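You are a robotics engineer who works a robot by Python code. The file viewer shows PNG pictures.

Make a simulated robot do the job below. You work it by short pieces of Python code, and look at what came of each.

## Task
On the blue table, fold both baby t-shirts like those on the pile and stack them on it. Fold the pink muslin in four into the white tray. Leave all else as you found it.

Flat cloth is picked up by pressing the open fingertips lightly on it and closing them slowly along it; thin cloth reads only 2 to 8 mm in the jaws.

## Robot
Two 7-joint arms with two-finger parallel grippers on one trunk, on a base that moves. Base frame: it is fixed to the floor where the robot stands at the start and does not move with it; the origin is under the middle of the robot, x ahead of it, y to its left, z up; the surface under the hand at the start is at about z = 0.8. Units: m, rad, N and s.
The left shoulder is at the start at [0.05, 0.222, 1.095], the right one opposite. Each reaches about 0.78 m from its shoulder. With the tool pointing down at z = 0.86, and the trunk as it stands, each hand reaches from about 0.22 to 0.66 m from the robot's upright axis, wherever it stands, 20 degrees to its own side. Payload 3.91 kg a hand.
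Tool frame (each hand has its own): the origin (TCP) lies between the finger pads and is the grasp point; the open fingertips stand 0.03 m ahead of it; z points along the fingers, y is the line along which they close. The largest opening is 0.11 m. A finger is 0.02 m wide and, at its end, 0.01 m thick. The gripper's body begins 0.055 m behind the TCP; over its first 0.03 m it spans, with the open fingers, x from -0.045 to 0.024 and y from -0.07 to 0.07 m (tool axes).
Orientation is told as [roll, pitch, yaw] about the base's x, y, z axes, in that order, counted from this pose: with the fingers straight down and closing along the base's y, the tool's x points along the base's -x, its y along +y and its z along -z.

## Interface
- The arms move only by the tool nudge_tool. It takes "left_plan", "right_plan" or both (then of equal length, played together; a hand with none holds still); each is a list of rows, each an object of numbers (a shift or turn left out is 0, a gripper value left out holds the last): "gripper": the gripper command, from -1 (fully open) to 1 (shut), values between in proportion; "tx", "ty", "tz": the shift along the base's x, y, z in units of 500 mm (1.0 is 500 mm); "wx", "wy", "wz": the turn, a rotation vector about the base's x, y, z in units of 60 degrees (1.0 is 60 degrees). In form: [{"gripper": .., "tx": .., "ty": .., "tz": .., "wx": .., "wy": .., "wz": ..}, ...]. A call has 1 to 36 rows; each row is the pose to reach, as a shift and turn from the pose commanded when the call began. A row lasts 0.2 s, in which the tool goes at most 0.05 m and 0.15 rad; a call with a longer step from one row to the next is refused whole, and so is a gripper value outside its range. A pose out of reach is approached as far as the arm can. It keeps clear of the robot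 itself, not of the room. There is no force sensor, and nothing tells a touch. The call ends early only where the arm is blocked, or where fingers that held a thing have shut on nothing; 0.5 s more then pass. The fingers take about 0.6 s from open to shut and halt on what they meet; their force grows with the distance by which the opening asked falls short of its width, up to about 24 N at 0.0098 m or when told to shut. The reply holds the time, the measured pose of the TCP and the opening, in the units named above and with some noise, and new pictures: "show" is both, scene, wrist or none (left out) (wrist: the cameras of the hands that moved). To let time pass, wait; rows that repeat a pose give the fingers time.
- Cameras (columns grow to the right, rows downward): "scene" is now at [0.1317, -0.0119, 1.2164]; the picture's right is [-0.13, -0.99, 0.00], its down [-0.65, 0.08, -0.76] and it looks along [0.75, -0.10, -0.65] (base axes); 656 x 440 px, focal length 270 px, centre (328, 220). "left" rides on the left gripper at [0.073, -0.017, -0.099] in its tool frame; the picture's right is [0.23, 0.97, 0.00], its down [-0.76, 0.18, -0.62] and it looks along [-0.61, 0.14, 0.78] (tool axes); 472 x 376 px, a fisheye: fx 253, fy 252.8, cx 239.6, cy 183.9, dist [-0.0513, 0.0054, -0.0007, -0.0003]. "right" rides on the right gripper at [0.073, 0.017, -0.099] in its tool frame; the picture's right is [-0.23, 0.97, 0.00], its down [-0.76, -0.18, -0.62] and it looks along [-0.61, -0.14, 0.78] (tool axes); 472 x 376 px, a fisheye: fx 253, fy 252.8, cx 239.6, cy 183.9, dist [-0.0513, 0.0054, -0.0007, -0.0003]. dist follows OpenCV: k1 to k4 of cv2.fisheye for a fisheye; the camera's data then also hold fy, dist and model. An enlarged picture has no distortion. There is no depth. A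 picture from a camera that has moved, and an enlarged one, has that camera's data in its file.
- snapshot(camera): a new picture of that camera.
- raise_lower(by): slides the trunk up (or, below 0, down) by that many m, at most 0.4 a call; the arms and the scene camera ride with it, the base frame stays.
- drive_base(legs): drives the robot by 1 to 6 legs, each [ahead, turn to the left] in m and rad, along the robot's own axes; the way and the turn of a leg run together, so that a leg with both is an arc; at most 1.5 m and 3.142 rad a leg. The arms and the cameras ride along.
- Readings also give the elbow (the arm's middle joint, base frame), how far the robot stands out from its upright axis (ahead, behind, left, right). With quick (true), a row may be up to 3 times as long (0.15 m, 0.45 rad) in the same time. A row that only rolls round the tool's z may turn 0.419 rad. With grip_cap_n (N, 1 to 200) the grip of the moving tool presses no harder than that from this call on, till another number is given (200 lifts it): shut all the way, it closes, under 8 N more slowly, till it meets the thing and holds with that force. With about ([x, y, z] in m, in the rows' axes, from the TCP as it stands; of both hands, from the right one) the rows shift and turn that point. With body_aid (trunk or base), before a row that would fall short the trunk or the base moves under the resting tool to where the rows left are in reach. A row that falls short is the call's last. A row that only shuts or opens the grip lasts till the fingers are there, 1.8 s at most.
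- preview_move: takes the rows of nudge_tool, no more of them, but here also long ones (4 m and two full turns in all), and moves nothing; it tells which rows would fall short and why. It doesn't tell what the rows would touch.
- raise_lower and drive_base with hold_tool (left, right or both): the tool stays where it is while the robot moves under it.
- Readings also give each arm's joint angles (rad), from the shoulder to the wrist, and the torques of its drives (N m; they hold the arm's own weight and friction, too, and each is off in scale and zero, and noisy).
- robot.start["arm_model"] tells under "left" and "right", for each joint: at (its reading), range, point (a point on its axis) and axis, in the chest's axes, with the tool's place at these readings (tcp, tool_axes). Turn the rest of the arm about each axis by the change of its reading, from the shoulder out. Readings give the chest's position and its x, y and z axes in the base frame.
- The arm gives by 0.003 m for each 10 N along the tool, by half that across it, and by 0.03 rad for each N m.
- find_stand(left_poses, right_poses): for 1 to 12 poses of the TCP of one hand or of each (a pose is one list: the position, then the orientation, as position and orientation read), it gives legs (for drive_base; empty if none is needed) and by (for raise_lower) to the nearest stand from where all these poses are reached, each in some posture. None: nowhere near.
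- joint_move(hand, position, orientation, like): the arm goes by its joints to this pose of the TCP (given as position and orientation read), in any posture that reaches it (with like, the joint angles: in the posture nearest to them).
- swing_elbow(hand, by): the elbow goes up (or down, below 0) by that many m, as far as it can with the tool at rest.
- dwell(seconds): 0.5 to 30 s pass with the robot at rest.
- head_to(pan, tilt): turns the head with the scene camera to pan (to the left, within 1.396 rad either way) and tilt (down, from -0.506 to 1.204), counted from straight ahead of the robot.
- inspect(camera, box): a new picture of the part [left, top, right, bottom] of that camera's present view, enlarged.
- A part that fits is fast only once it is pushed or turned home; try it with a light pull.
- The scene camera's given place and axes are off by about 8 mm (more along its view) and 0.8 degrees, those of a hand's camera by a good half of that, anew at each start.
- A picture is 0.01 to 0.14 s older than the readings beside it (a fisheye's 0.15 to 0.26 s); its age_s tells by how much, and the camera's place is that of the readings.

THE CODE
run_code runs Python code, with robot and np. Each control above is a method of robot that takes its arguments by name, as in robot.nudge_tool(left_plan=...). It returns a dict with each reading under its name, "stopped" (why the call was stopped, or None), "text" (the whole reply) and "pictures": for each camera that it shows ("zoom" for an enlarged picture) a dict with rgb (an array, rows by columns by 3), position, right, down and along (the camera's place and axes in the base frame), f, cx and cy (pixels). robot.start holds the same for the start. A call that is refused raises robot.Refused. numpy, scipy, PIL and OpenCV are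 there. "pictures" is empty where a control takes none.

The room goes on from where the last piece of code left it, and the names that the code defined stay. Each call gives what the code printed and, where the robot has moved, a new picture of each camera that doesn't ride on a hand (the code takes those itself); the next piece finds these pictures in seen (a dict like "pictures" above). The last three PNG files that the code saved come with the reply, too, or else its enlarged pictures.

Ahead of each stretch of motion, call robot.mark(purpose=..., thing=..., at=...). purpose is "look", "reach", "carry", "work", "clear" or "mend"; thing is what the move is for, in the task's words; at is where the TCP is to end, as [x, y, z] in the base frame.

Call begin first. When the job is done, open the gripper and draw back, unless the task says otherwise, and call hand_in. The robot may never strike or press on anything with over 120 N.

Request:
begin()

```text
The code runs in /workdir/runs/start0.
time: 0.0
left_position: [0.3829, 0.1276, 0.9772]
left_orientation: [0.0, 0.002, 0.002]
left_width: 0.1099
left_joint angles: [1.723, 0.696, -1.496, 1.984, 1.747, -1.679, 1.302]
left_joint torques: [10.19, -0.94, 5.0, -0.36, 0.1, 0.11, 0.06]
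left_elbow: [0.288, 0.398, 1.132]
right_position: [0.3623, -0.1776, 0.9976]
right_orientation: [0.0, 0.0, 0.0]
right_width: 0.1099
right_joint angles: [1.789, 0.881, -1.487, 2.089, -1.323, 1.717, -1.909]
right_joint torques: [8.03, -0.34, 4.66, -0.81, 0.04, -0.06, 0.03]
right_elbow: [0.249, -0.439, 1.14]
trunk travel left (down, up): [-0.337, 0.146]
robot x, y, heading: [0.0, 0.0043, -0.002]
stands out: [0.43, 0.29, 0.46, 0.5]
chest position: [-0.0, -0.0, 1.0946]
chest axes: [[1.0, 0.0, 0.0], [0.0, 1.0, 0.0], [0.0, 0.0, 1.0]]
head pan, tilt: [-0.129, 0.712]
at 0 s; pictures: scene
```

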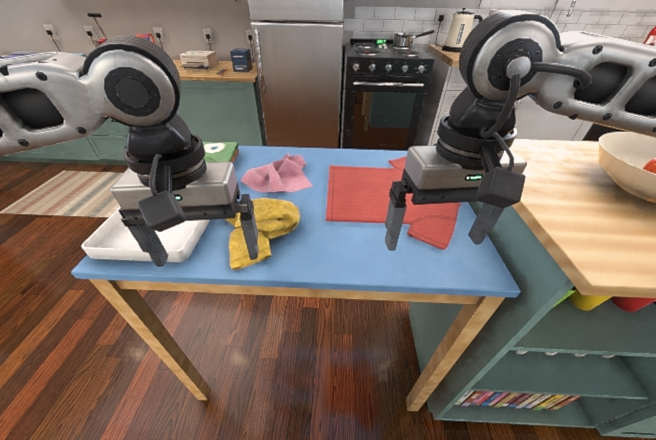

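```python
from PIL import Image
import cv2, json
print(robot.start.keys())
print(robot.start['text'] if 'text' in robot.start else '')
def save(p,name,scale=1):
    im=Image.fromarray(p['rgb'].astype(np.uint8))
    if scale!=1: im=im.resize((int(im.width*scale),int(im.height*scale)),Image.LANCZOS)
    im.save(name)
r=robot.inspect(camera='scene',box=[60,120,360,320]); print(r['text']); p=r['pictures']['zoom']; print(p['rgb'].shape,{k:v for k,v in p.items() if k!='rgb'}); save(p,'a.png')
r=robot.snapshot(camera='left'); pl=r['pictures']['left']; save(pl,'l.png',2);print({k:v for k,v in pl.items() if k!='rgb'})
r=robot.snapshot(camera='right'); pr=r['pictures']['right']; save(pr,'r.png',2)
print(robot.start['arm_model'])
```

```text
dict_keys(['stopped', 'text', 'time', 'left_position', 'left_orientation', 'left_width', 'left_joint angles', 'left_joint torques', 'left_elbow', 'right_position', 'right_orientation', 'right_width', 'right_joint angles', 'right_joint torques', 'right_elbow', 'trunk travel left (down, up)', 'robot x, y, heading', 'stands out', 'chest position', 'chest axes', 'head pan, tilt', 'pictures', 'arm_model'])
time: 0.0
left_position: [0.3829, 0.1276, 0.9772]
left_orientation: [0.0, 0.002, 0.002]
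left_width: 0.1099
left_joint angles: [1.723, 0.696, -1.496, 1.984, 1.747, -1.679, 1.302]
left_joint torques: [10.19, -0.94, 5.0, -0.36, 0.1, 0.11, 0.06]
left_elbow: [0.288, 0.398, 1.132]
right_position: [0.3623, -0.1776, 0.9976]
right_orientation: [0.0, 0.0, 0.0]
right_width: 0.1099
right_joint angles: [1.789, 0.881, -1.487, 2.089, -1.323, 1.717, -1.909]
right_joint torques: [8.03, -0.34, 4.66, -0.81, 0.04, -0.06, 0.03]
right_elbow: [0.249, -0.439, 1.14]
trunk travel left (down, up): [-0.337, 0.146]
robot x, y, heading: [0.0, 0.0043, -0.002]
stands out: [0.43, 0.29, 0.46, 0.5]
chest position: [-0.0, -0.0, 1.0946]
chest axes: [[1.0, 0.0, 0.0], [0.0, 1.0, 0.0], [0.0, 0.0, 1.0]]
head pan, tilt: [-0.129, 0.712]
2.19 times; it has an f, cx and cy of its own
(440, 656, 3) {'position': array([ 0.1317, -0.0119,  1.2164]), 'right': array([-0.128 , -0.9918,  0.    ]), 'down': array([-0.6475,  0.0836, -0.7575]), 'along': array([ 0.7513, -0.097 , -0.6528]), 'f': 589.8, 'cx': 586.0, 'cy': 220.0, 'age_s': 0.047}
{'position': array([0.3089, 0.1106, 1.0761]), 'right': array([-2.288e-01,  9.735e-01, -8.000e-04]), 'down': array([0.7606, 0.1793, 0.624 ]), 'along': array([ 0.6076,  0.1422, -0.7814]), 'f': 253.0, 'cx': 239.6, 'cy': 183.9, 'fy': 252.8, 'dist': array([-0.0513,  0.0054, -0.0007, -0.0003]), 'model': 'fisheye', 'age_s': 0.191}
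{'left': {'at': [1.72194, 0.69726, -1.49627, 1.98461, 1.74777, -1.67988, 1.30289], 'range': [[-1.15192, 2.96706], [-0.40143, 2.56563], [-2.56563, 2.56563], [0.03491, 2.51327], [-2.86234, 2.86234], [-2.00713, 2.00713], [-3.00197, 3.00197]], 'point': [[0.05, 0.1578, 0.0], [0.05, 0.2222, 0.0], [0.1177, 0.2796, 0.0103], [0.288, 0.398, 0.0377], [0.3313, 0.3153, 0.0513], [0.3831, 0.1277, 0.0727], [0.383, 0.1277, 0.0177]], 'axis': [[0.0, -1.0, 0.0], [-0.1505, 0.0, 0.9886], [-0.7579, -0.6421, -0.1154], [0.1973, -0.057, -0.9787], [-0.2646, 0.9581, -0.1092], [-0.9639, -0.2661, 0.0011], [0.0009, 0.0006, 1.0]], 'slides': [False, False, False, False, False, False, False], 'tcp': [0.3829, 0.1276, -0.1173], 'tool_axes': [[-1.0, -0.0014, 0.0009], [-0.0014, 1.0, -0.0006], [-0.0009, -0.0006, -1.0]]}, 'right': {'at': [1.78861, 0.88139, -1.4872, 2.08898, -1.32383, 1.71775, -1.90922], 'range': [[-1.15192, 2.96706], [-0.40143, 2.56563], [-2.56563, 2.56563], [0.03491, 2.51327], [-2.86234, 2.86234], [-2.00713, 2.00713], [-3.00197, 3.00197]], 'point': [[0.05, -0.1578, 0.0], [0.05, -0.2222, 0.0], [0.1054, -0.2911, 0.0123], [0.2495, -0.4392, 0.0459], [0.2978, -0.3604, 0.0643], [0.3622, -0.1777, 0.0931], [0.3623, -0.1776, 0.0381]], 'axis': [[0.0, -1.0, 0.0], [0.2161, 0.0, -0.9764], [0.621, -0.7716, 0.1374], [-0.2783, -0.0532, 0.959], [0.3289, 0.9328, 0.1471], [-0.9431, 0.3325, -0.0003], [0.0005, 0.0005, -1.0]], 'slides': [False, False, False, False, False, False, False], 'tcp': [0.3623, -0.1776, -0.0969], 'tool_axes': [[-1.0, 0.0005, -0.0005], [0.0005, 1.0, 0.0005], [0.0005, 0.0005, -1.0]]}}
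at 0 s; pictures: a.png, l.png, r.png
```

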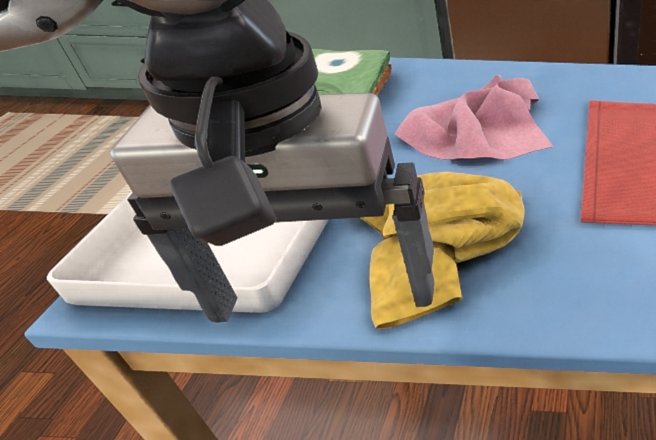

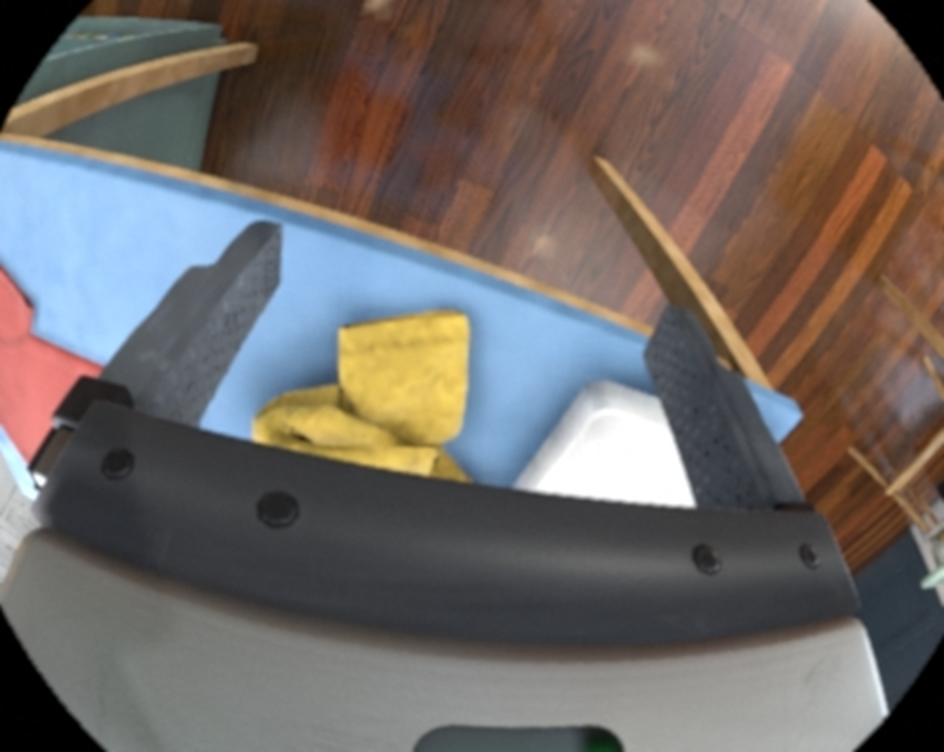

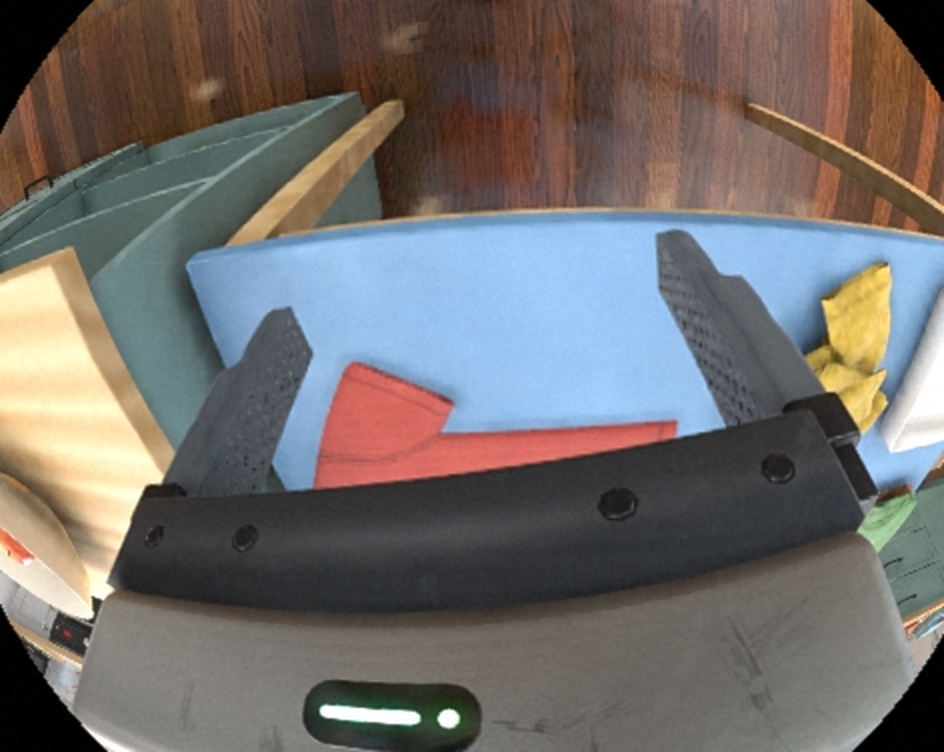

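```python
def ray(p,u,v):
    if p.get('model')=='fisheye':
        K=np.array([[p['f'],0,p['cx']],[0,p['fy'],p['cy']],[0,0,1]])
        xy=cv2.fisheye.undistortPoints(np.array([[[u,v]]],float),K,np.array(p['dist'],float))[0,0]
    else: xy=((u-p['cx'])/p['f'],(v-p['cy'])/p['f'])
    d=np.array(p['along'])+xy[0]*np.array(p['right'])+xy[1]*np.array(p['down'])
    return d/np.linalg.norm(d)
def px2w(p,u,v,z=0.8):
    d=ray(p,u,v); o=np.array(p['position']); return o+d*(z-o[2])/d[2]
def w2px(p,P):
    P=np.asarray(P,float); q=P-np.array(p['position'])
    x=q@np.array(p['right']); y=q@np.array(p['down']); z=q@np.array(p['along'])
    if p.get('model')=='fisheye':
        r=np.hypot(x,y); th=np.arctan2(r,z); k=p['dist']
        thd=th*(1+k[0]*th**2+k[1]*th**4+k[2]*th**6+k[3]*th**8)
        s=thd/np.maximum(r,1e-9)
        return np.stack([p['cx']+p['f']*x*s,p['cy']+p['fy']*y*s],-1)
    zz=np.where(z>1e-3,z,1e-3)
    return np.stack([p['cx']+p['f']*x/zz,p['cy']+p['f']*y/zz],-1)
def ortho(p,xr=(0.3,0.95),yr=(-0.55,0.55),z=0.8,res=0.001,grid=True,step=0.05):
    xs=np.arange(xr[1],xr[0],-res); ys=np.arange(yr[1],yr[0],-res)
    X,Y=np.meshgrid(xs,ys,indexing='ij')
    uv=w2px(p,np.stack([X,Y,np.full_like(X,z)],-1)).astype(np.float32)
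    im=cv2.remap(np.ascontiguousarray(p['rgb'].astype(np.uint8)),uv[...,0],uv[...,1],cv2.INTER_CUBIC)
    if grid: im=addgrid(im,xr,yr,res,step)
    return im
def addgrid(im,xr,yr,res,step=0.05):
    im=im.copy(); ov=im.copy()
    for x in np.arange(np.ceil(xr[0]/step)*step,xr[1],step):
        r=int(round((xr[1]-x)/res)); cv2.line(ov,(0,r),(im.shape[1],r),(255,255,255),1)
    for y in np.arange(np.ceil(yr[0]/step)*step,yr[1],step):
        c=int(round((yr[1]-y)/res)); cv2.line(ov,(c,0),(c,im.shape[0]),(255,255,255),1)
    im=cv2.addWeighted(ov,0.3,im,0.7,0)
    for x in np.arange(np.ceil(xr[0]/step)*step,xr[1],step):
        r=int(round((xr[1]-x)/res)); cv2.putText(im,'%.2f'%x,(2,r-2),0,0.4,(0,0,0),2);cv2.putText(im,'%.2f'%x,(2,r-2),0,0.4,(255,255,0),1)
    for y in np.arange(np.ceil(yr[0]/step)*step,yr[1],step):
        c=int(round((yr[1]-y)/res)); cv2.putText(im,'%.2f'%y,(c-14,12),0,0.4,(0,0,0),2);cv2.putText(im,'%.2f'%y,(c-14,12),0,0.4,(255,255,0),1)
    return im
def sv(im,name): Image.fromarray(im).save(name)
s0=robot.snapshot(camera='scene')['pictures']['scene']
sv(ortho(s0,xr=(0.25,1.1),yr=(-0.6,0.6)),'o.png')
for uv in [(72,274),(520,293),(241,147),(405,150)]: print(px2w(s0,*uv))
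r=robot.inspect(camera='scene',box=[180,130,280,197]); save(r['pictures']['zoom'],'a.png')
```

```text
[0.51636302 0.43384295 0.8       ]
[ 0.36708305 -0.39073082  0.8       ]
[1.03175074 0.17437559 0.8       ]
[ 0.93750702 -0.37870618  0.8       ]
at 0 s; pictures: o.png, a.png
```

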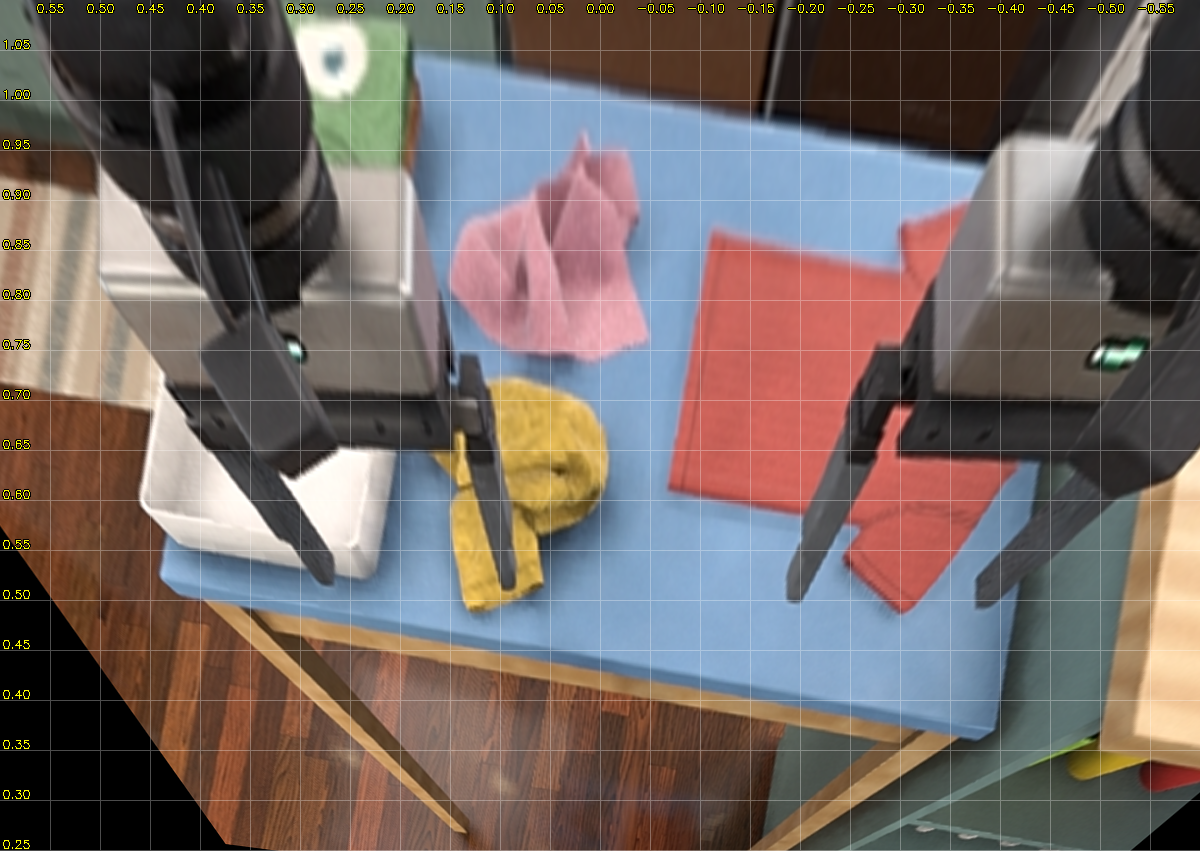

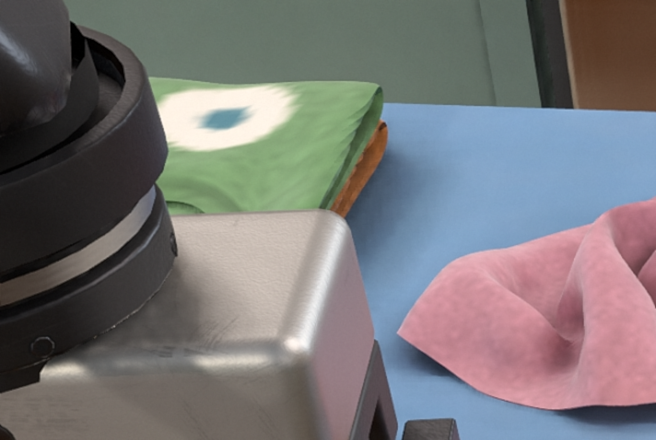

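```python
from scipy.spatial.transform import Rotation as Rot, Slerp
R0=np.diag([-1.,1,-1])
def rpy2R(rpy): return Rot.from_euler('xyz',rpy).as_matrix()@R0
def R2rpy(R): return Rot.from_matrix(R@R0.T).as_euler('xyz')
cmd={}
last={}
def sync(r,hands=('left','right')):
    last.update(r)
    for h in hands:
        g=cmd[h][2] if h in cmd else -1.0
        cmd[h]=[np.array(r[h+'_position'],float),rpy2R(r[h+'_orientation']),g]
sync(robot.start)
def g_of(w): return float(np.clip(1-2*w/0.11,-1,1))
def rows_of(h,poses):
    p0,Rc,g0=cmd[h]; rows=[]
    for p,R,g in poses:
        t=(np.array(p)-p0)/0.5; w=Rot.from_matrix(R@Rc.T).as_rotvec()/(np.pi/3)
        rows.append(dict(gripper=float(np.clip(g,-1,1)),tx=float(t[0]),ty=float(t[1]),tz=float(t[2]),wx=float(w[0]),wy=float(w[1]),wz=float(w[2])))
    return rows
def brief(r):
    print('t=%.1f'%r['time'],'stopped:',r['stopped'])
    for h in ('left','right'):
        print(' ',h,np.round(r[h+'_position'],4),np.round(r[h+'_orientation'],3),'w',r[h+'_width'],'q',np.round(r[h+'_joint angles'],2),'elb',r[h+'_elbow'])
def play(L=None,Rr=None,show=None,verbose=True,**kw):
    n=len(L if L is not None else Rr); i=0; r=None
    while i<n:
        m=n-i if n-i<=36 else (36 if n-i>72 else (n-i+1)//2)
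        a={}
        if L is not None: a['left_plan']=rows_of('left',L[i:i+m])
        if Rr is not None: a['right_plan']=rows_of('right',Rr[i:i+m])
        if show and i+m>=n: a['show']=show
        r=robot.nudge_tool(**a,**kw); last.update(r)
        for h,P in (('left',L),('right',Rr)):
            if P is not None: cmd[h]=[np.array(P[i+m-1][0],float),P[i+m-1][1],P[i+m-1][2]]
        if r['stopped']:
            print('STOPPED',r['text']); break
        i+=m
    if verbose: brief(r)
    return r
def lin(a,b,n,ease=True):
    out=[]; sl=Slerp([0,1],Rot.from_matrix([a[1],b[1]]))
    for i in range(1,n+1):
        s=i/n
        if ease: s=0.5*s+0.5*(3*s*s-2*s**3)
        out.append([np.array(a[0])*(1-s)+np.array(b[0])*s,sl(s).as_matrix(),a[2]*(1-s)+b[2]*s])
    return out
r=robot.preview_move(left_plan=rows_of('left',[[np.array([0.27,0.36,1.0]),R0,-1]]),right_plan=rows_of('right',[[np.array([0.27,-0.33,1.0]),R0,-1]]))
print(r['text'])
robot.mark(purpose='look',thing='blue table',at=[0.27,0.36,1.12])
r=robot.raise_lower(by=0.13); sync(r); brief(r)
L=lin(cmd['left'],[np.array([0.27,0.36,1.09]),R0,-1],7); Rr=lin(cmd['right'],[np.array([0.25,-0.34,1.09]),R0,-1],7)
r=play(L,Rr); print(r['text'])
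s1=robot.snapshot(camera='scene')['pictures']['scene']
sv(ortho(s1,xr=(0.25,1.15),yr=(-0.6,0.6)),'o.png')
```

```text
every row is in reach
t=2.2 stopped: None
  left [0.3831 0.1277 1.1061] [0.    0.002 0.002] w 0.1099 q [ 1.73  0.7  -1.5   1.98  1.75 -1.68  1.3 ] elb [0.288, 0.398, 1.262]
  right [ 0.3626 -0.1778  1.1266] [0. 0. 0.] w 0.1099 q [ 1.79  0.88 -1.49  2.09 -1.32  1.72 -1.91] elb [0.249, -0.439, 1.27]
t=4.1 stopped: None
  left [0.2693 0.3599 1.0909] [-0.002  0.     0.   ] w 0.1099 q [ 1.65  1.69 -1.41  2.34  1.74 -1.75  0.67] elb [0.035, 0.52, 1.225]
  right [ 0.2491 -0.3393  1.0912] [ 0.002 -0.002  0.   ] w 0.1099 q [ 1.71  1.7  -1.44  2.44 -1.37  1.76 -2.38] elb [0.031, -0.52, 1.223]
time: 4.1
left_position: [0.2693, 0.3599, 1.0909]
left_orientation: [-0.002, 0.0, 0.0]
left_width: 0.1099
left_joint angles: [1.653, 1.686, -1.407, 2.34, 1.738, -1.752, 0.67]
left_joint torques: [2.37, -1.41, 4.0, -0.12, 0.01, -0.07, 0.12]
left_elbow: [0.035, 0.52, 1.225]
right_position: [0.2491, -0.3393, 1.0912]
right_orientation: [0.002, -0.002, 0.0]
right_width: 0.1099
right_joint angles: [1.71, 1.702, -1.436, 2.443, -1.37, 1.758, -2.381]
right_joint torques: [3.31, -1.02, 3.8, -0.63, -0.02, 0.06, 0.02]
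right_elbow: [0.031, -0.52, 1.223]
left joints allow a turn about the tool's z of: [3.665, -2.269]
right joints allow a turn about the tool's z of: [5.236, -0.524]
trunk travel left (down, up): [-0.467, 0.016]
robot x, y, heading: [0.0, 0.0043, -0.002]
stands out: [0.32, 0.29, 0.58, 0.58]
chest position: [0.0001, 0.0001, 1.2233]
chest axes: [[1.0, 0.0, -0.0002], [0.0, 1.0, 0.0], [0.0002, 0.0, 1.0]]
head pan, tilt: [-0.129, 0.712]
at 4 s; pictures: scene, o.png
```

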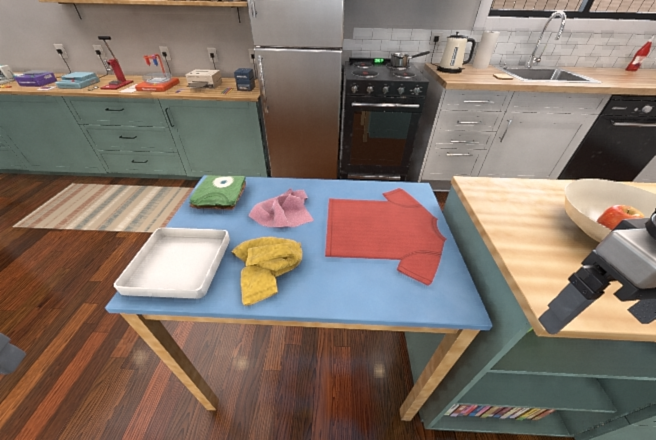

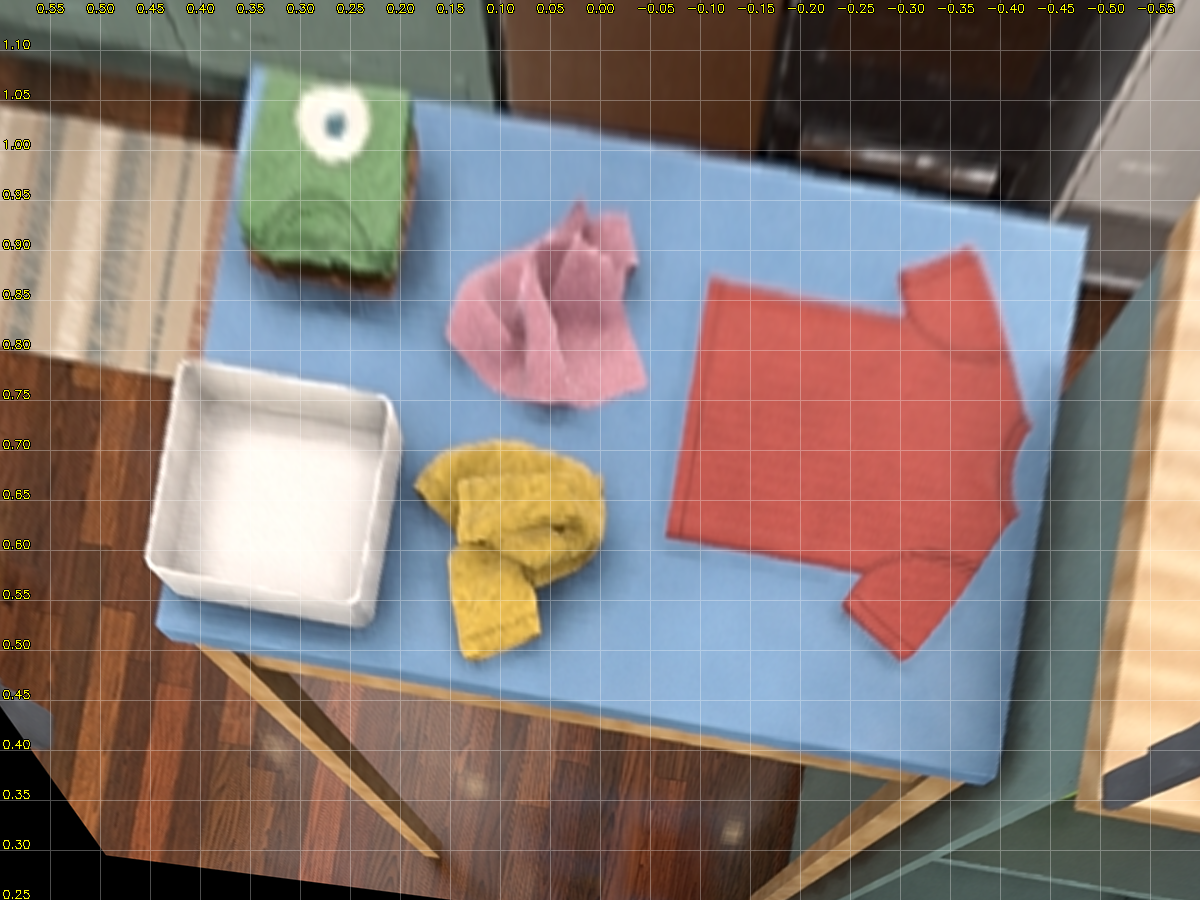

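```python
def zoom(box,name=None,cam='scene',scale=1.5):
    r=robot.inspect(camera=cam,box=[int(b) for b in box]); p=r['pictures']['zoom']
    if name: save(p,name,scale)
    return p
zp=zoom([172,160,268,224],'a.png'); zy=zoom([212,230,332,310],'b.png'); zm=zoom([232,175,328,239],'c.png')
```

```text
at 4 s; pictures: a.png, b.png, c.png
```

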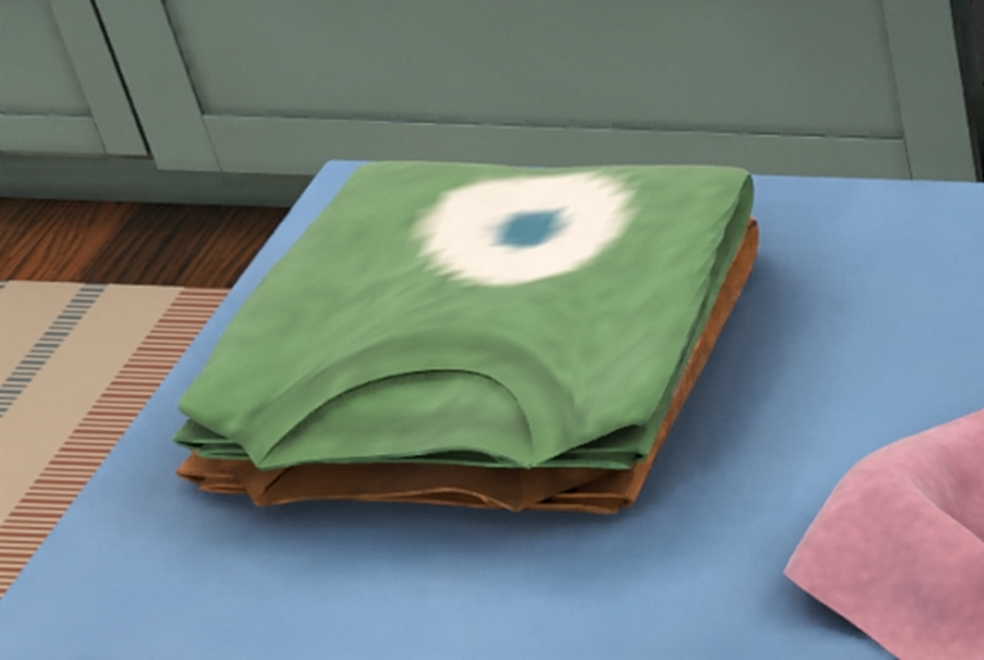

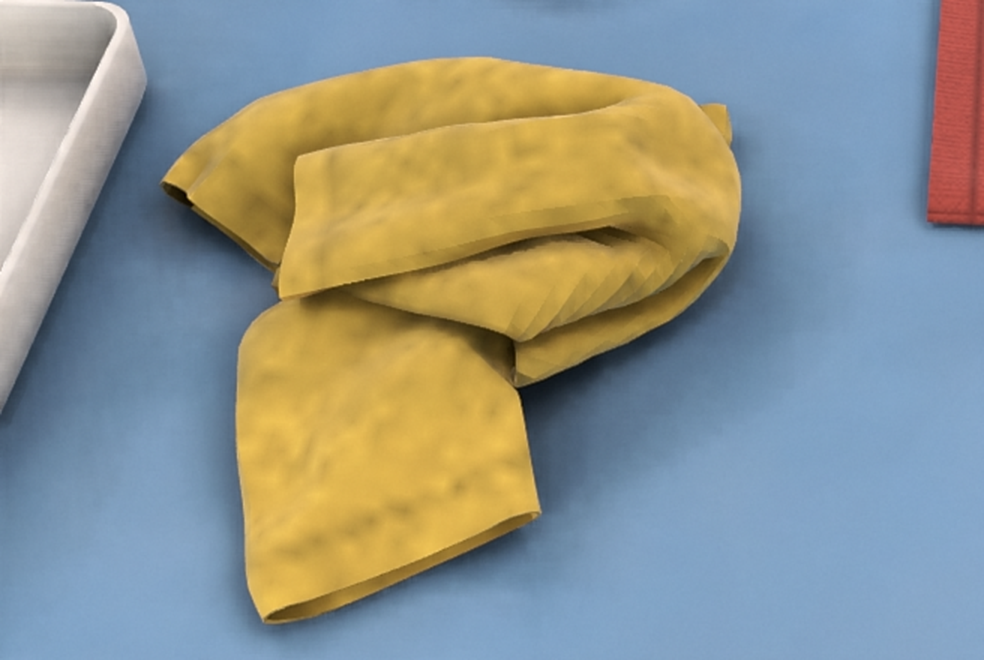

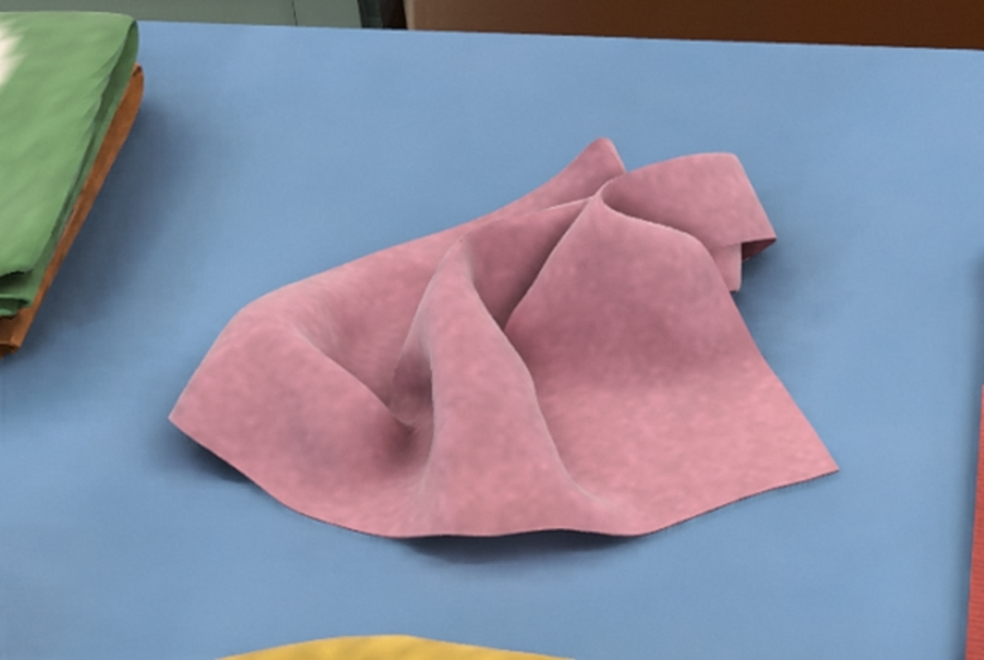

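```python
zr=zoom([305,180,470,290],'a.png'); zt=zoom([100,215,240,309],'b.png'); zr2=zoom([385,195,465,249],'c.png')
```

```text
at 4 s; pictures: a.png, b.png, c.png
```

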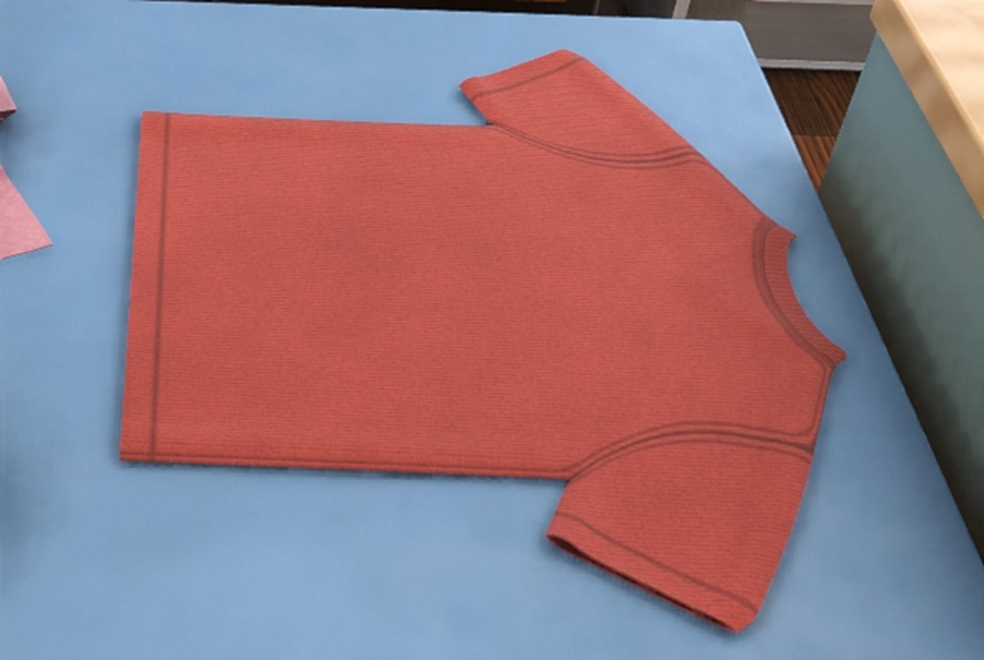

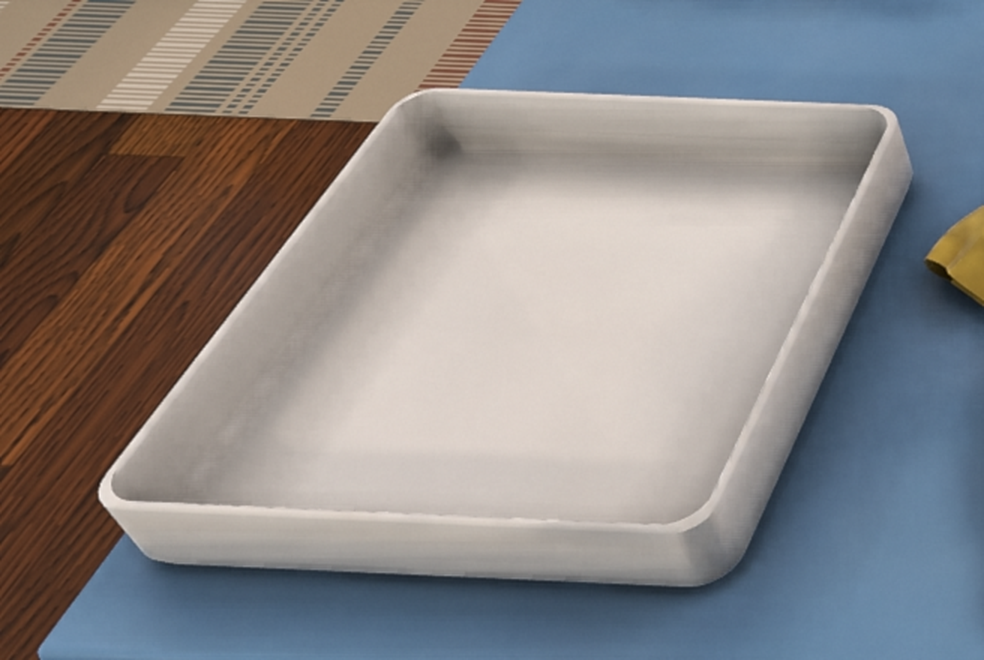

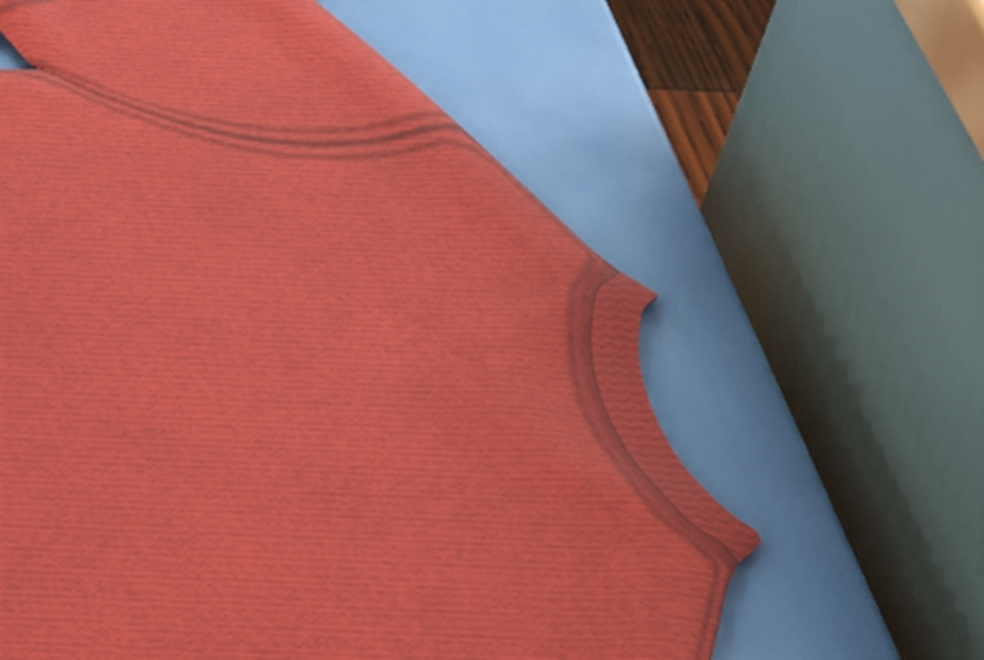

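```python
pl1=robot.snapshot(camera='left')['pictures']['left']; save(pl1,'l.png',2)
pr1=robot.snapshot(camera='right')['pictures']['right']; save(pr1,'r.png',2)
a=ortho(pl1,xr=(-0.2,0.8),yr=(-0.7,0.7),z=0.0,res=0.002,step=0.1); b=ortho(pr1,xr=(-0.2,0.8),yr=(-0.7,0.7),z=0.0,res=0.002,step=0.1)
sv(np.vstack([a,b]),'o.png')
```

```text
at 4 s; pictures: l.png, r.png, o.png
```

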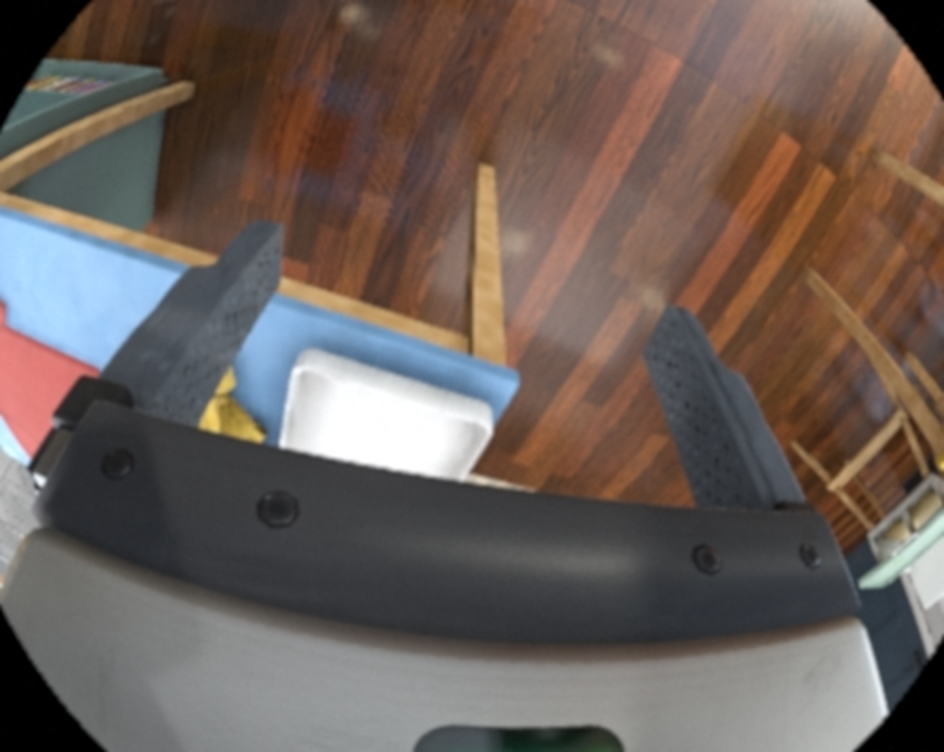

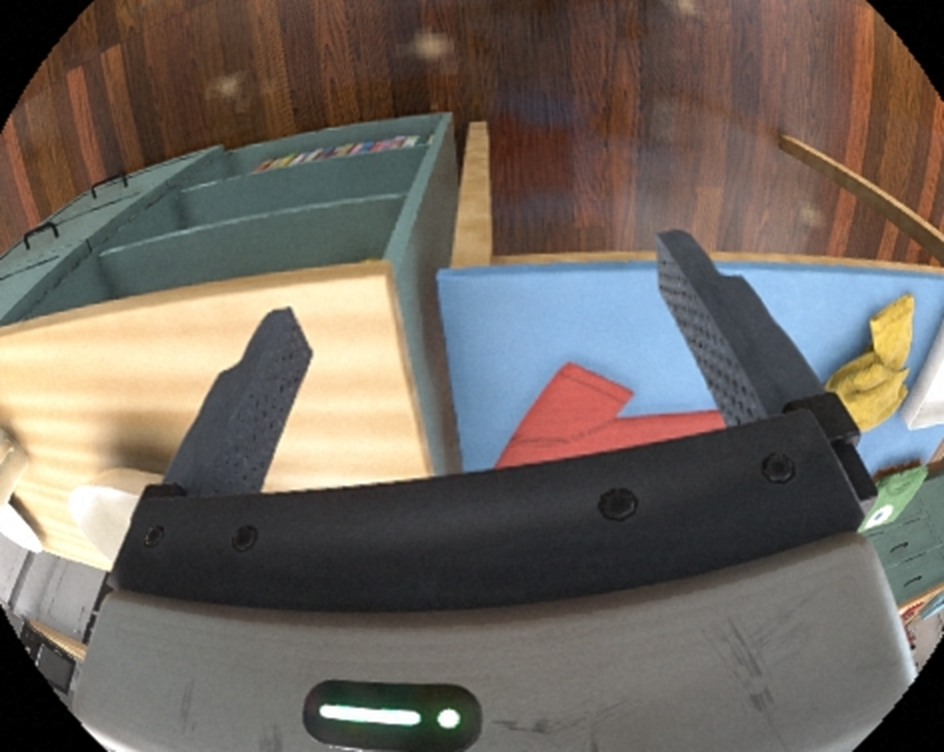

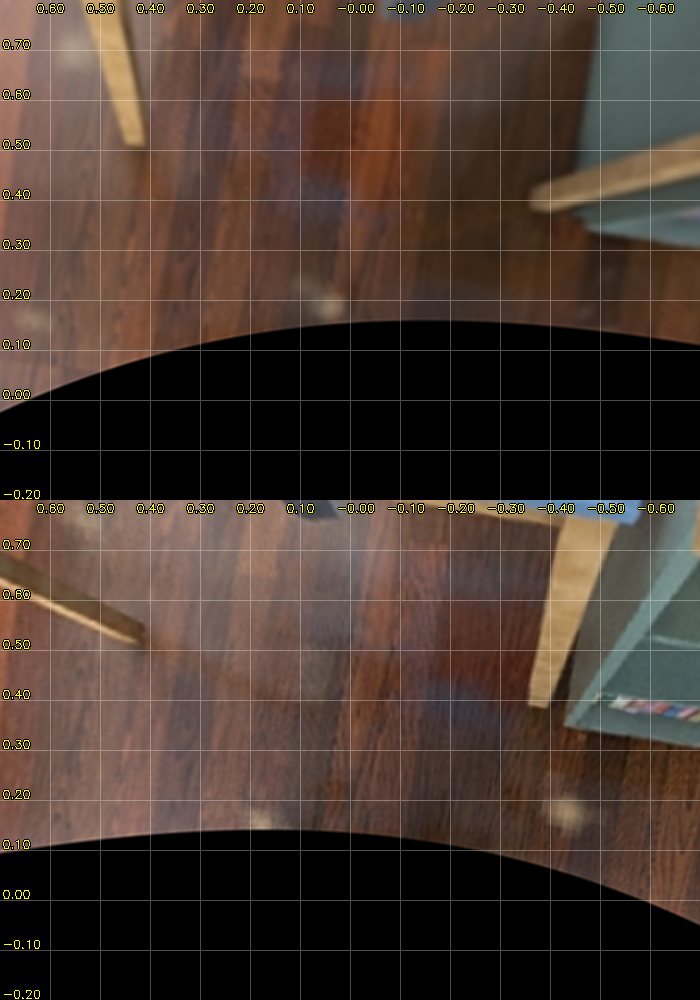

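```python
def tri(obs):
    A=np.zeros((3,3)); b=np.zeros(3)
    for p,u,v in obs:
        d=ray(p,u,v); M=np.eye(3)-np.outer(d,d); A+=M; b+=M@np.array(p['position'])
    X=np.linalg.solve(A,b)
    return X,[np.round(w2px(p,X)-[u,v],1) for p,u,v in obs]
print('counter corner',tri([(s1,537,333),(pr1,386/2,263/2),(pr,72/2,251/2),(s0,583,288)]))
print('table FR',tri([(s1,491.5,325),(pr1,439/2,274/2),(pr,187/2,264/2),(s0,521,291)]))
print('table FL',tri([(s1,105.5,307),(pl1,519/2,380/2),(pl,802/2,414/2),(s0,72,272)]))
print('sleeve tip',tri([(zr,742/1.5,630/1.5),(pr1,570/2,363/2),(pr,355/2,362/2)]))
print('sleeve low',tri([(zr,548/1.5,538/1.5),(pr1,634/2,393/2),(pr,454/2,402/2)]))
print('hem',tri([(zr,121/1.5,460/1.5),(pr,677/2,421/2)]))
yaw=-0.172
def P(x,y,z=0.83,yw=yaw): return [x,y,z,0,0,yw]
for l,rr in [([P(0.87,-0.12)],[P(0.88,-0.34)]),([P(0.95,0.1)],[P(0.92,-0.1)]),([P(1.0,0.28,0.87)],None),([P(0.87,-0.12),P(0.61,-0.07),P(0.9,0.28,0.87)],[P(0.88,-0.34),P(0.52,-0.28)])]:
    try:
        a=dict(left_poses=l)
        if rr: a['right_poses']=rr
        r=robot.find_stand(**a); print(r['text'])
    except Exception as e: print('ERR',e)
```

```text
counter corner (array([ 0.31419115, -0.41627547,  0.88050933]), [array([ 3.5, -0.5]), array([2.4, 0.3]), array([3. , 0.5]), array([2.5, 1.9])])
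table FR (array([ 0.37676356, -0.40444138,  0.7912419 ]), [array([1.9, 0.4]), array([0.3, 0.9]), array([ 2.1, -1.4]), array([ 0.2, -0.5])])
table FL (array([0.5187408 , 0.4520422 , 0.79563892]), [array([-4.9,  4.3]), array([-3.6,  3.4]), array([-7.1,  1.7]), array([-8.1,  3.4])])
sleeve tip (array([ 0.48816091, -0.30278346,  0.80560349]), [array([-1.3, -5.4]), array([ 0.1, -1.1]), array([-0.6, -0.6])])
sleeve low (array([ 0.54137765, -0.23975427,  0.80825303]), [array([-0.2, -5.3]), array([ 0.2, -1.2]), array([-0.4, -0.5])])
hem (array([ 0.59407424, -0.06481831,  0.82078107]), [array([ 0.6, -2. ]), array([ 0.1, -0.8])])
legs: [[0.0, -0.185], [1.2209, 0.0], [0.0, 0.185]]
by: 0.0
legs: [[1.2, 0.0]]
by: 0.0
legs: [[1.2, 0.0]]
by: 0.0
legs: None
by: None
at 4 s; pictures: scene
```

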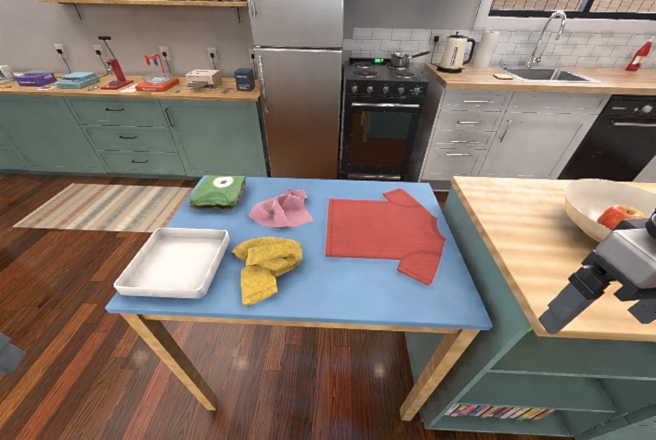

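```python
for x in [0.62,0.66,0.70,0.74,0.78,0.82,0.86]:
    r=robot.find_stand(left_poses=[P(x+0.05,0.15)],right_poses=[P(x-0.02,-0.25)]); print(x,r['legs'],r['by'])
```

```text
0.62 [[0.225, 0.0]] 0.0
0.66 [[0.225, 0.0]] -0.1
0.7 [[0.0, -0.321], [0.2372, 0.0], [0.0, 0.321]] -0.2
0.74 [[0.0, 0.244], [0.3092, 0.0], [0.0, -0.244]] -0.2
0.78 [[0.3, 0.0], [0.0, -0.262]] -0.2
0.82 [[0.3, 0.0], [0.0, -0.262]] -0.2
0.86 [[1.2, 0.0]] 0.0
at 4 s; pictures: scene
```

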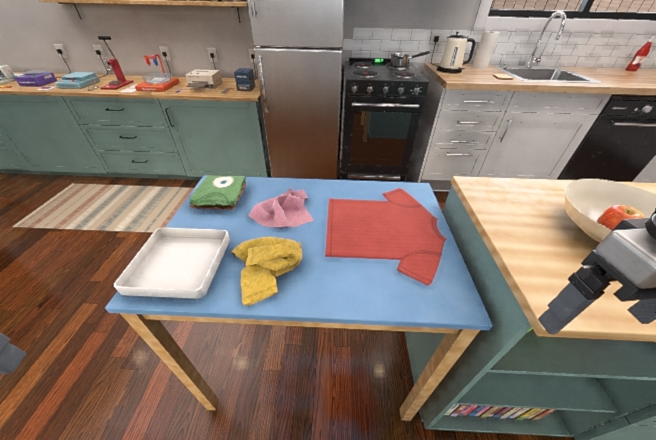

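```python
from scipy.optimize import least_squares
AM=robot.start['arm_model']
def rodr(a,t):
    K=np.array([[0,-a[2],a[1]],[a[2],0,-a[0]],[-a[1],a[0],0]]); return np.eye(3)+np.sin(t)*K+(1-np.cos(t))*K@K
def fk(h,q,full=False):
    m=AM[h]; R=np.eye(3); t=np.zeros(3); pts=[]; axs=[]
    for i in range(7):
        a=np.array(m['axis'][i]); a=a/np.linalg.norm(a); c=np.array(m['point'][i])
        pts.append(R@c+t); axs.append(R@a)
        Ri=rodr(a,q[i]-m['at'][i]); t=t+R@(c-Ri@c); R=R@Ri
    p=R@np.array(m['tcp'])+t; Rt=R@np.array(m['tool_axes']).T
    return (p,Rt,np.array(pts),np.array(axs)) if full else (p,Rt)
def ik(h,p,R,q0,it=80):
    rg=np.array(AM[h]['range']); q=np.array(q0,float)
    for k in range(it):
        pp,Rt,pts,axs=fk(h,q,True)
        e=np.r_[p-pp,0.2*Rot.from_matrix(R@Rt.T).as_rotvec()]
        if np.linalg.norm(e)<3e-4: break
        J=np.vstack([np.cross(axs,pp-pts).T,0.2*axs.T])
        for _ in range(3):
            dq=J.T@np.linalg.solve(J@J.T+1e-4*np.eye(6),e)
            bad=((q<=rg[:,0]+0.031)&(dq<0))|((q>=rg[:,1]-0.031)&(dq>0))
            if not bad.any(): break
            J[:,bad]=0
        dq*=min(1,0.3/np.abs(dq).max()); q=np.clip(q+dq,rg[:,0]+0.03,rg[:,1]-0.03)
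    return q,np.linalg.norm(e)
for h in ('left','right'):
    print(fk(h,last[h+'_joint angles'])[0]+last['chest position'],last[h+'_position'])
TY=-0.172; TO=np.array([0.451,0.025,0.0]); TR=Rot.from_euler('z',TY).as_matrix()
def T2W(u,v,z=0.8): return TO+TR@np.array([u,v,z])
def W2T(P): return TR.T@(np.asarray(P)-TO)
def Rz(a): return Rot.from_euler('z',a).as_matrix()
def Ry(a): return Rot.from_euler('y',a).as_matrix()
def Rx(a): return Rot.from_euler('x',a).as_matrix()
d2r=np.pi/180
Q0={h:np.array(AM[h]['at']) for h in AM}
for h in ('left','right'):
  for cz in (1.05,1.13,1.22):
    for yw in (-90,0,90):
        s=''
        for y in ([-0.1,0.05,0.2,0.35] if h=='left' else [0.1,-0.05,-0.2,-0.35]):
            ok=[x for x in np.arange(0.16,0.72,0.02) if ik(h,np.array([x,y,0.83-cz]),Rz(yw*d2r)@R0,Q0[h])[1]<1e-3]
            s+='  y=%.2f:%s'%(y,'%.2f-%.2f(%d)'%(min(ok),max(ok),len(ok)) if ok else '--')
        print(h,cz,yw,s)
```

```text
[0.26923738 0.3602156  1.090778  ] [0.2693, 0.3599, 1.0909]
[ 0.24880818 -0.33961228  1.09110862] [0.2491, -0.3393, 1.0912]
left 1.05 -90   y=-0.10:0.16-0.52(19)  y=0.05:0.20-0.60(21)  y=0.20:0.28-0.62(18)  y=0.35:0.24-0.62(20)
left 1.05 0   y=-0.10:0.16-0.52(19)  y=0.05:0.20-0.60(21)  y=0.20:0.28-0.62(18)  y=0.35:0.24-0.62(20)
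left 1.05 90   y=-0.10:0.32-0.52(11)  y=0.05:0.20-0.60(15)  y=0.20:0.28-0.62(18)  y=0.35:0.24-0.62(20)
left 1.13 -90   y=-0.10:0.16-0.52(19)  y=0.05:0.16-0.60(23)  y=0.20:0.26-0.62(19)  y=0.35:0.22-0.60(20)
left 1.13 0   y=-0.10:0.16-0.52(19)  y=0.05:0.16-0.60(23)  y=0.20:0.26-0.62(19)  y=0.35:0.22-0.60(20)
left 1.13 90   y=-0.10:0.32-0.52(11)  y=0.05:0.30-0.60(16)  y=0.20:0.26-0.62(19)  y=0.35:0.22-0.60(20)
left 1.22 -90   y=-0.10:0.16-0.48(17)  y=0.05:0.16-0.56(21)  y=0.20:0.16-0.60(23)  y=0.35:0.16-0.58(22)
left 1.22 0   y=-0.10:0.16-0.48(17)  y=0.05:0.16-0.56(21)  y=0.20:0.16-0.60(23)  y=0.35:0.16-0.58(22)
left 1.22 90   y=-0.10:0.16-0.48(17)  y=0.05:0.16-0.56(21)  y=0.20:0.16-0.60(23)  y=0.35:0.16-0.58(22)
right 1.05 -90   y=0.10:0.16-0.52(19)  y=-0.05:0.20-0.60(21)  y=-0.20:0.28-0.62(18)  y=-0.35:0.24-0.62(20)
right 1.05 0   y=0.10:0.16-0.52(19)  y=-0.05:0.20-0.60(21)  y=-0.20:0.28-0.62(18)  y=-0.35:0.24-0.58(18)
right 1.05 90   y=0.10:0.16-0.30(8)  y=-0.05:0.20-0.30(6)  y=-0.20:--  y=-0.35:--
right 1.13 -90   y=0.10:0.16-0.52(19)  y=-0.05:0.16-0.60(23)  y=-0.20:0.26-0.62(19)  y=-0.35:0.22-0.60(20)
right 1.13 0   y=0.10:0.16-0.52(19)  y=-0.05:0.16-0.60(23)  y=-0.20:0.26-0.62(19)  y=-0.35:0.22-0.58(19)
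right 1.13 90   y=0.10:0.16-0.32(9)  y=-0.05:0.16-0.30(8)  y=-0.20:--  y=-0.35:--
right 1.22 -90   y=0.10:0.16-0.48(17)  y=-0.05:0.16-0.56(21)  y=-0.20:0.16-0.60(23)  y=-0.35:0.16-0.58(22)
right 1.22 0   y=0.10:0.16-0.48(17)  y=-0.05:0.16-0.56(21)  y=-0.20:0.16-0.60(23)  y=-0.35:0.16-0.54(20)
right 1.22 90   y=0.10:0.16-0.30(8)  y=-0.05:0.16-0.34(10)  y=-0.20:0.16-0.26(6)  y=-0.35:--
at 4 s; pictures: none, as the robot has not moved
```

```python
def legs_end(legs,x=0.0,y=0.0043,th=-0.002):
    for a,t in legs:
        if abs(t)<1e-6: x+=a*np.cos(th); y+=a*np.sin(th)
        else: x+=a/t*(np.sin(th+t)-np.sin(th)); y-=a/t*(np.cos(th+t)-np.cos(th))
        th+=t
    return x,y,th
for x in [0.70,0.73,0.76,0.79,0.82]:
  for dy in (-0.1,-0.2,-0.3):
    r=robot.find_stand(left_poses=[P(x+0.03,0.1+dy)],right_poses=[P(x-0.02,-0.2+dy)])
    if r['legs'] is not None:
        e=legs_end(r['legs']); print(x,dy,np.round(e,3),np.round(W2T([e[0],e[1],0])[:2],3),r['by'])
```

```text
0.7 -0.1 [ 0.225 -0.071 -0.002] [-0.206 -0.133] -0.2
0.7 -0.2 [ 0.225 -0.071 -0.264] [-0.206 -0.133] -0.2
0.7 -0.3 [ 0.3    0.004 -0.264] [-0.145 -0.047] -0.2
0.73 -0.1 [ 0.3    0.004 -0.264] [-0.145 -0.047] -0.2
0.73 -0.2 [ 0.3    0.004 -0.264] [-0.145 -0.047] -0.2
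0.73 -0.3 [ 0.3    0.004 -0.264] [-0.145 -0.047] -0.2
0.76 -0.1 [ 0.3    0.004 -0.264] [-0.145 -0.047] -0.2
0.76 -0.2 [ 0.3    0.004 -0.264] [-0.145 -0.047] -0.2
0.76 -0.3 [ 0.3    0.004 -0.264] [-0.145 -0.047] -0.2
0.79 -0.1 [ 0.3    0.004 -0.264] [-0.145 -0.047] -0.2
0.79 -0.2 [ 0.3    0.004 -0.264] [-0.145 -0.047] -0.2
0.79 -0.3 [ 1.2   -0.223 -0.002] [ 0.78  -0.116] -0.2
0.82 -0.1 [ 0.3    0.004 -0.264] [-0.145 -0.047] -0.2
0.82 -0.2 [ 1.2   -0.148 -0.002] [ 0.767 -0.042] -0.1
0.82 -0.3 [ 1.2   -0.223 -0.002] [ 0.78  -0.116] -0.1
at 4 s; pictures: scene
```

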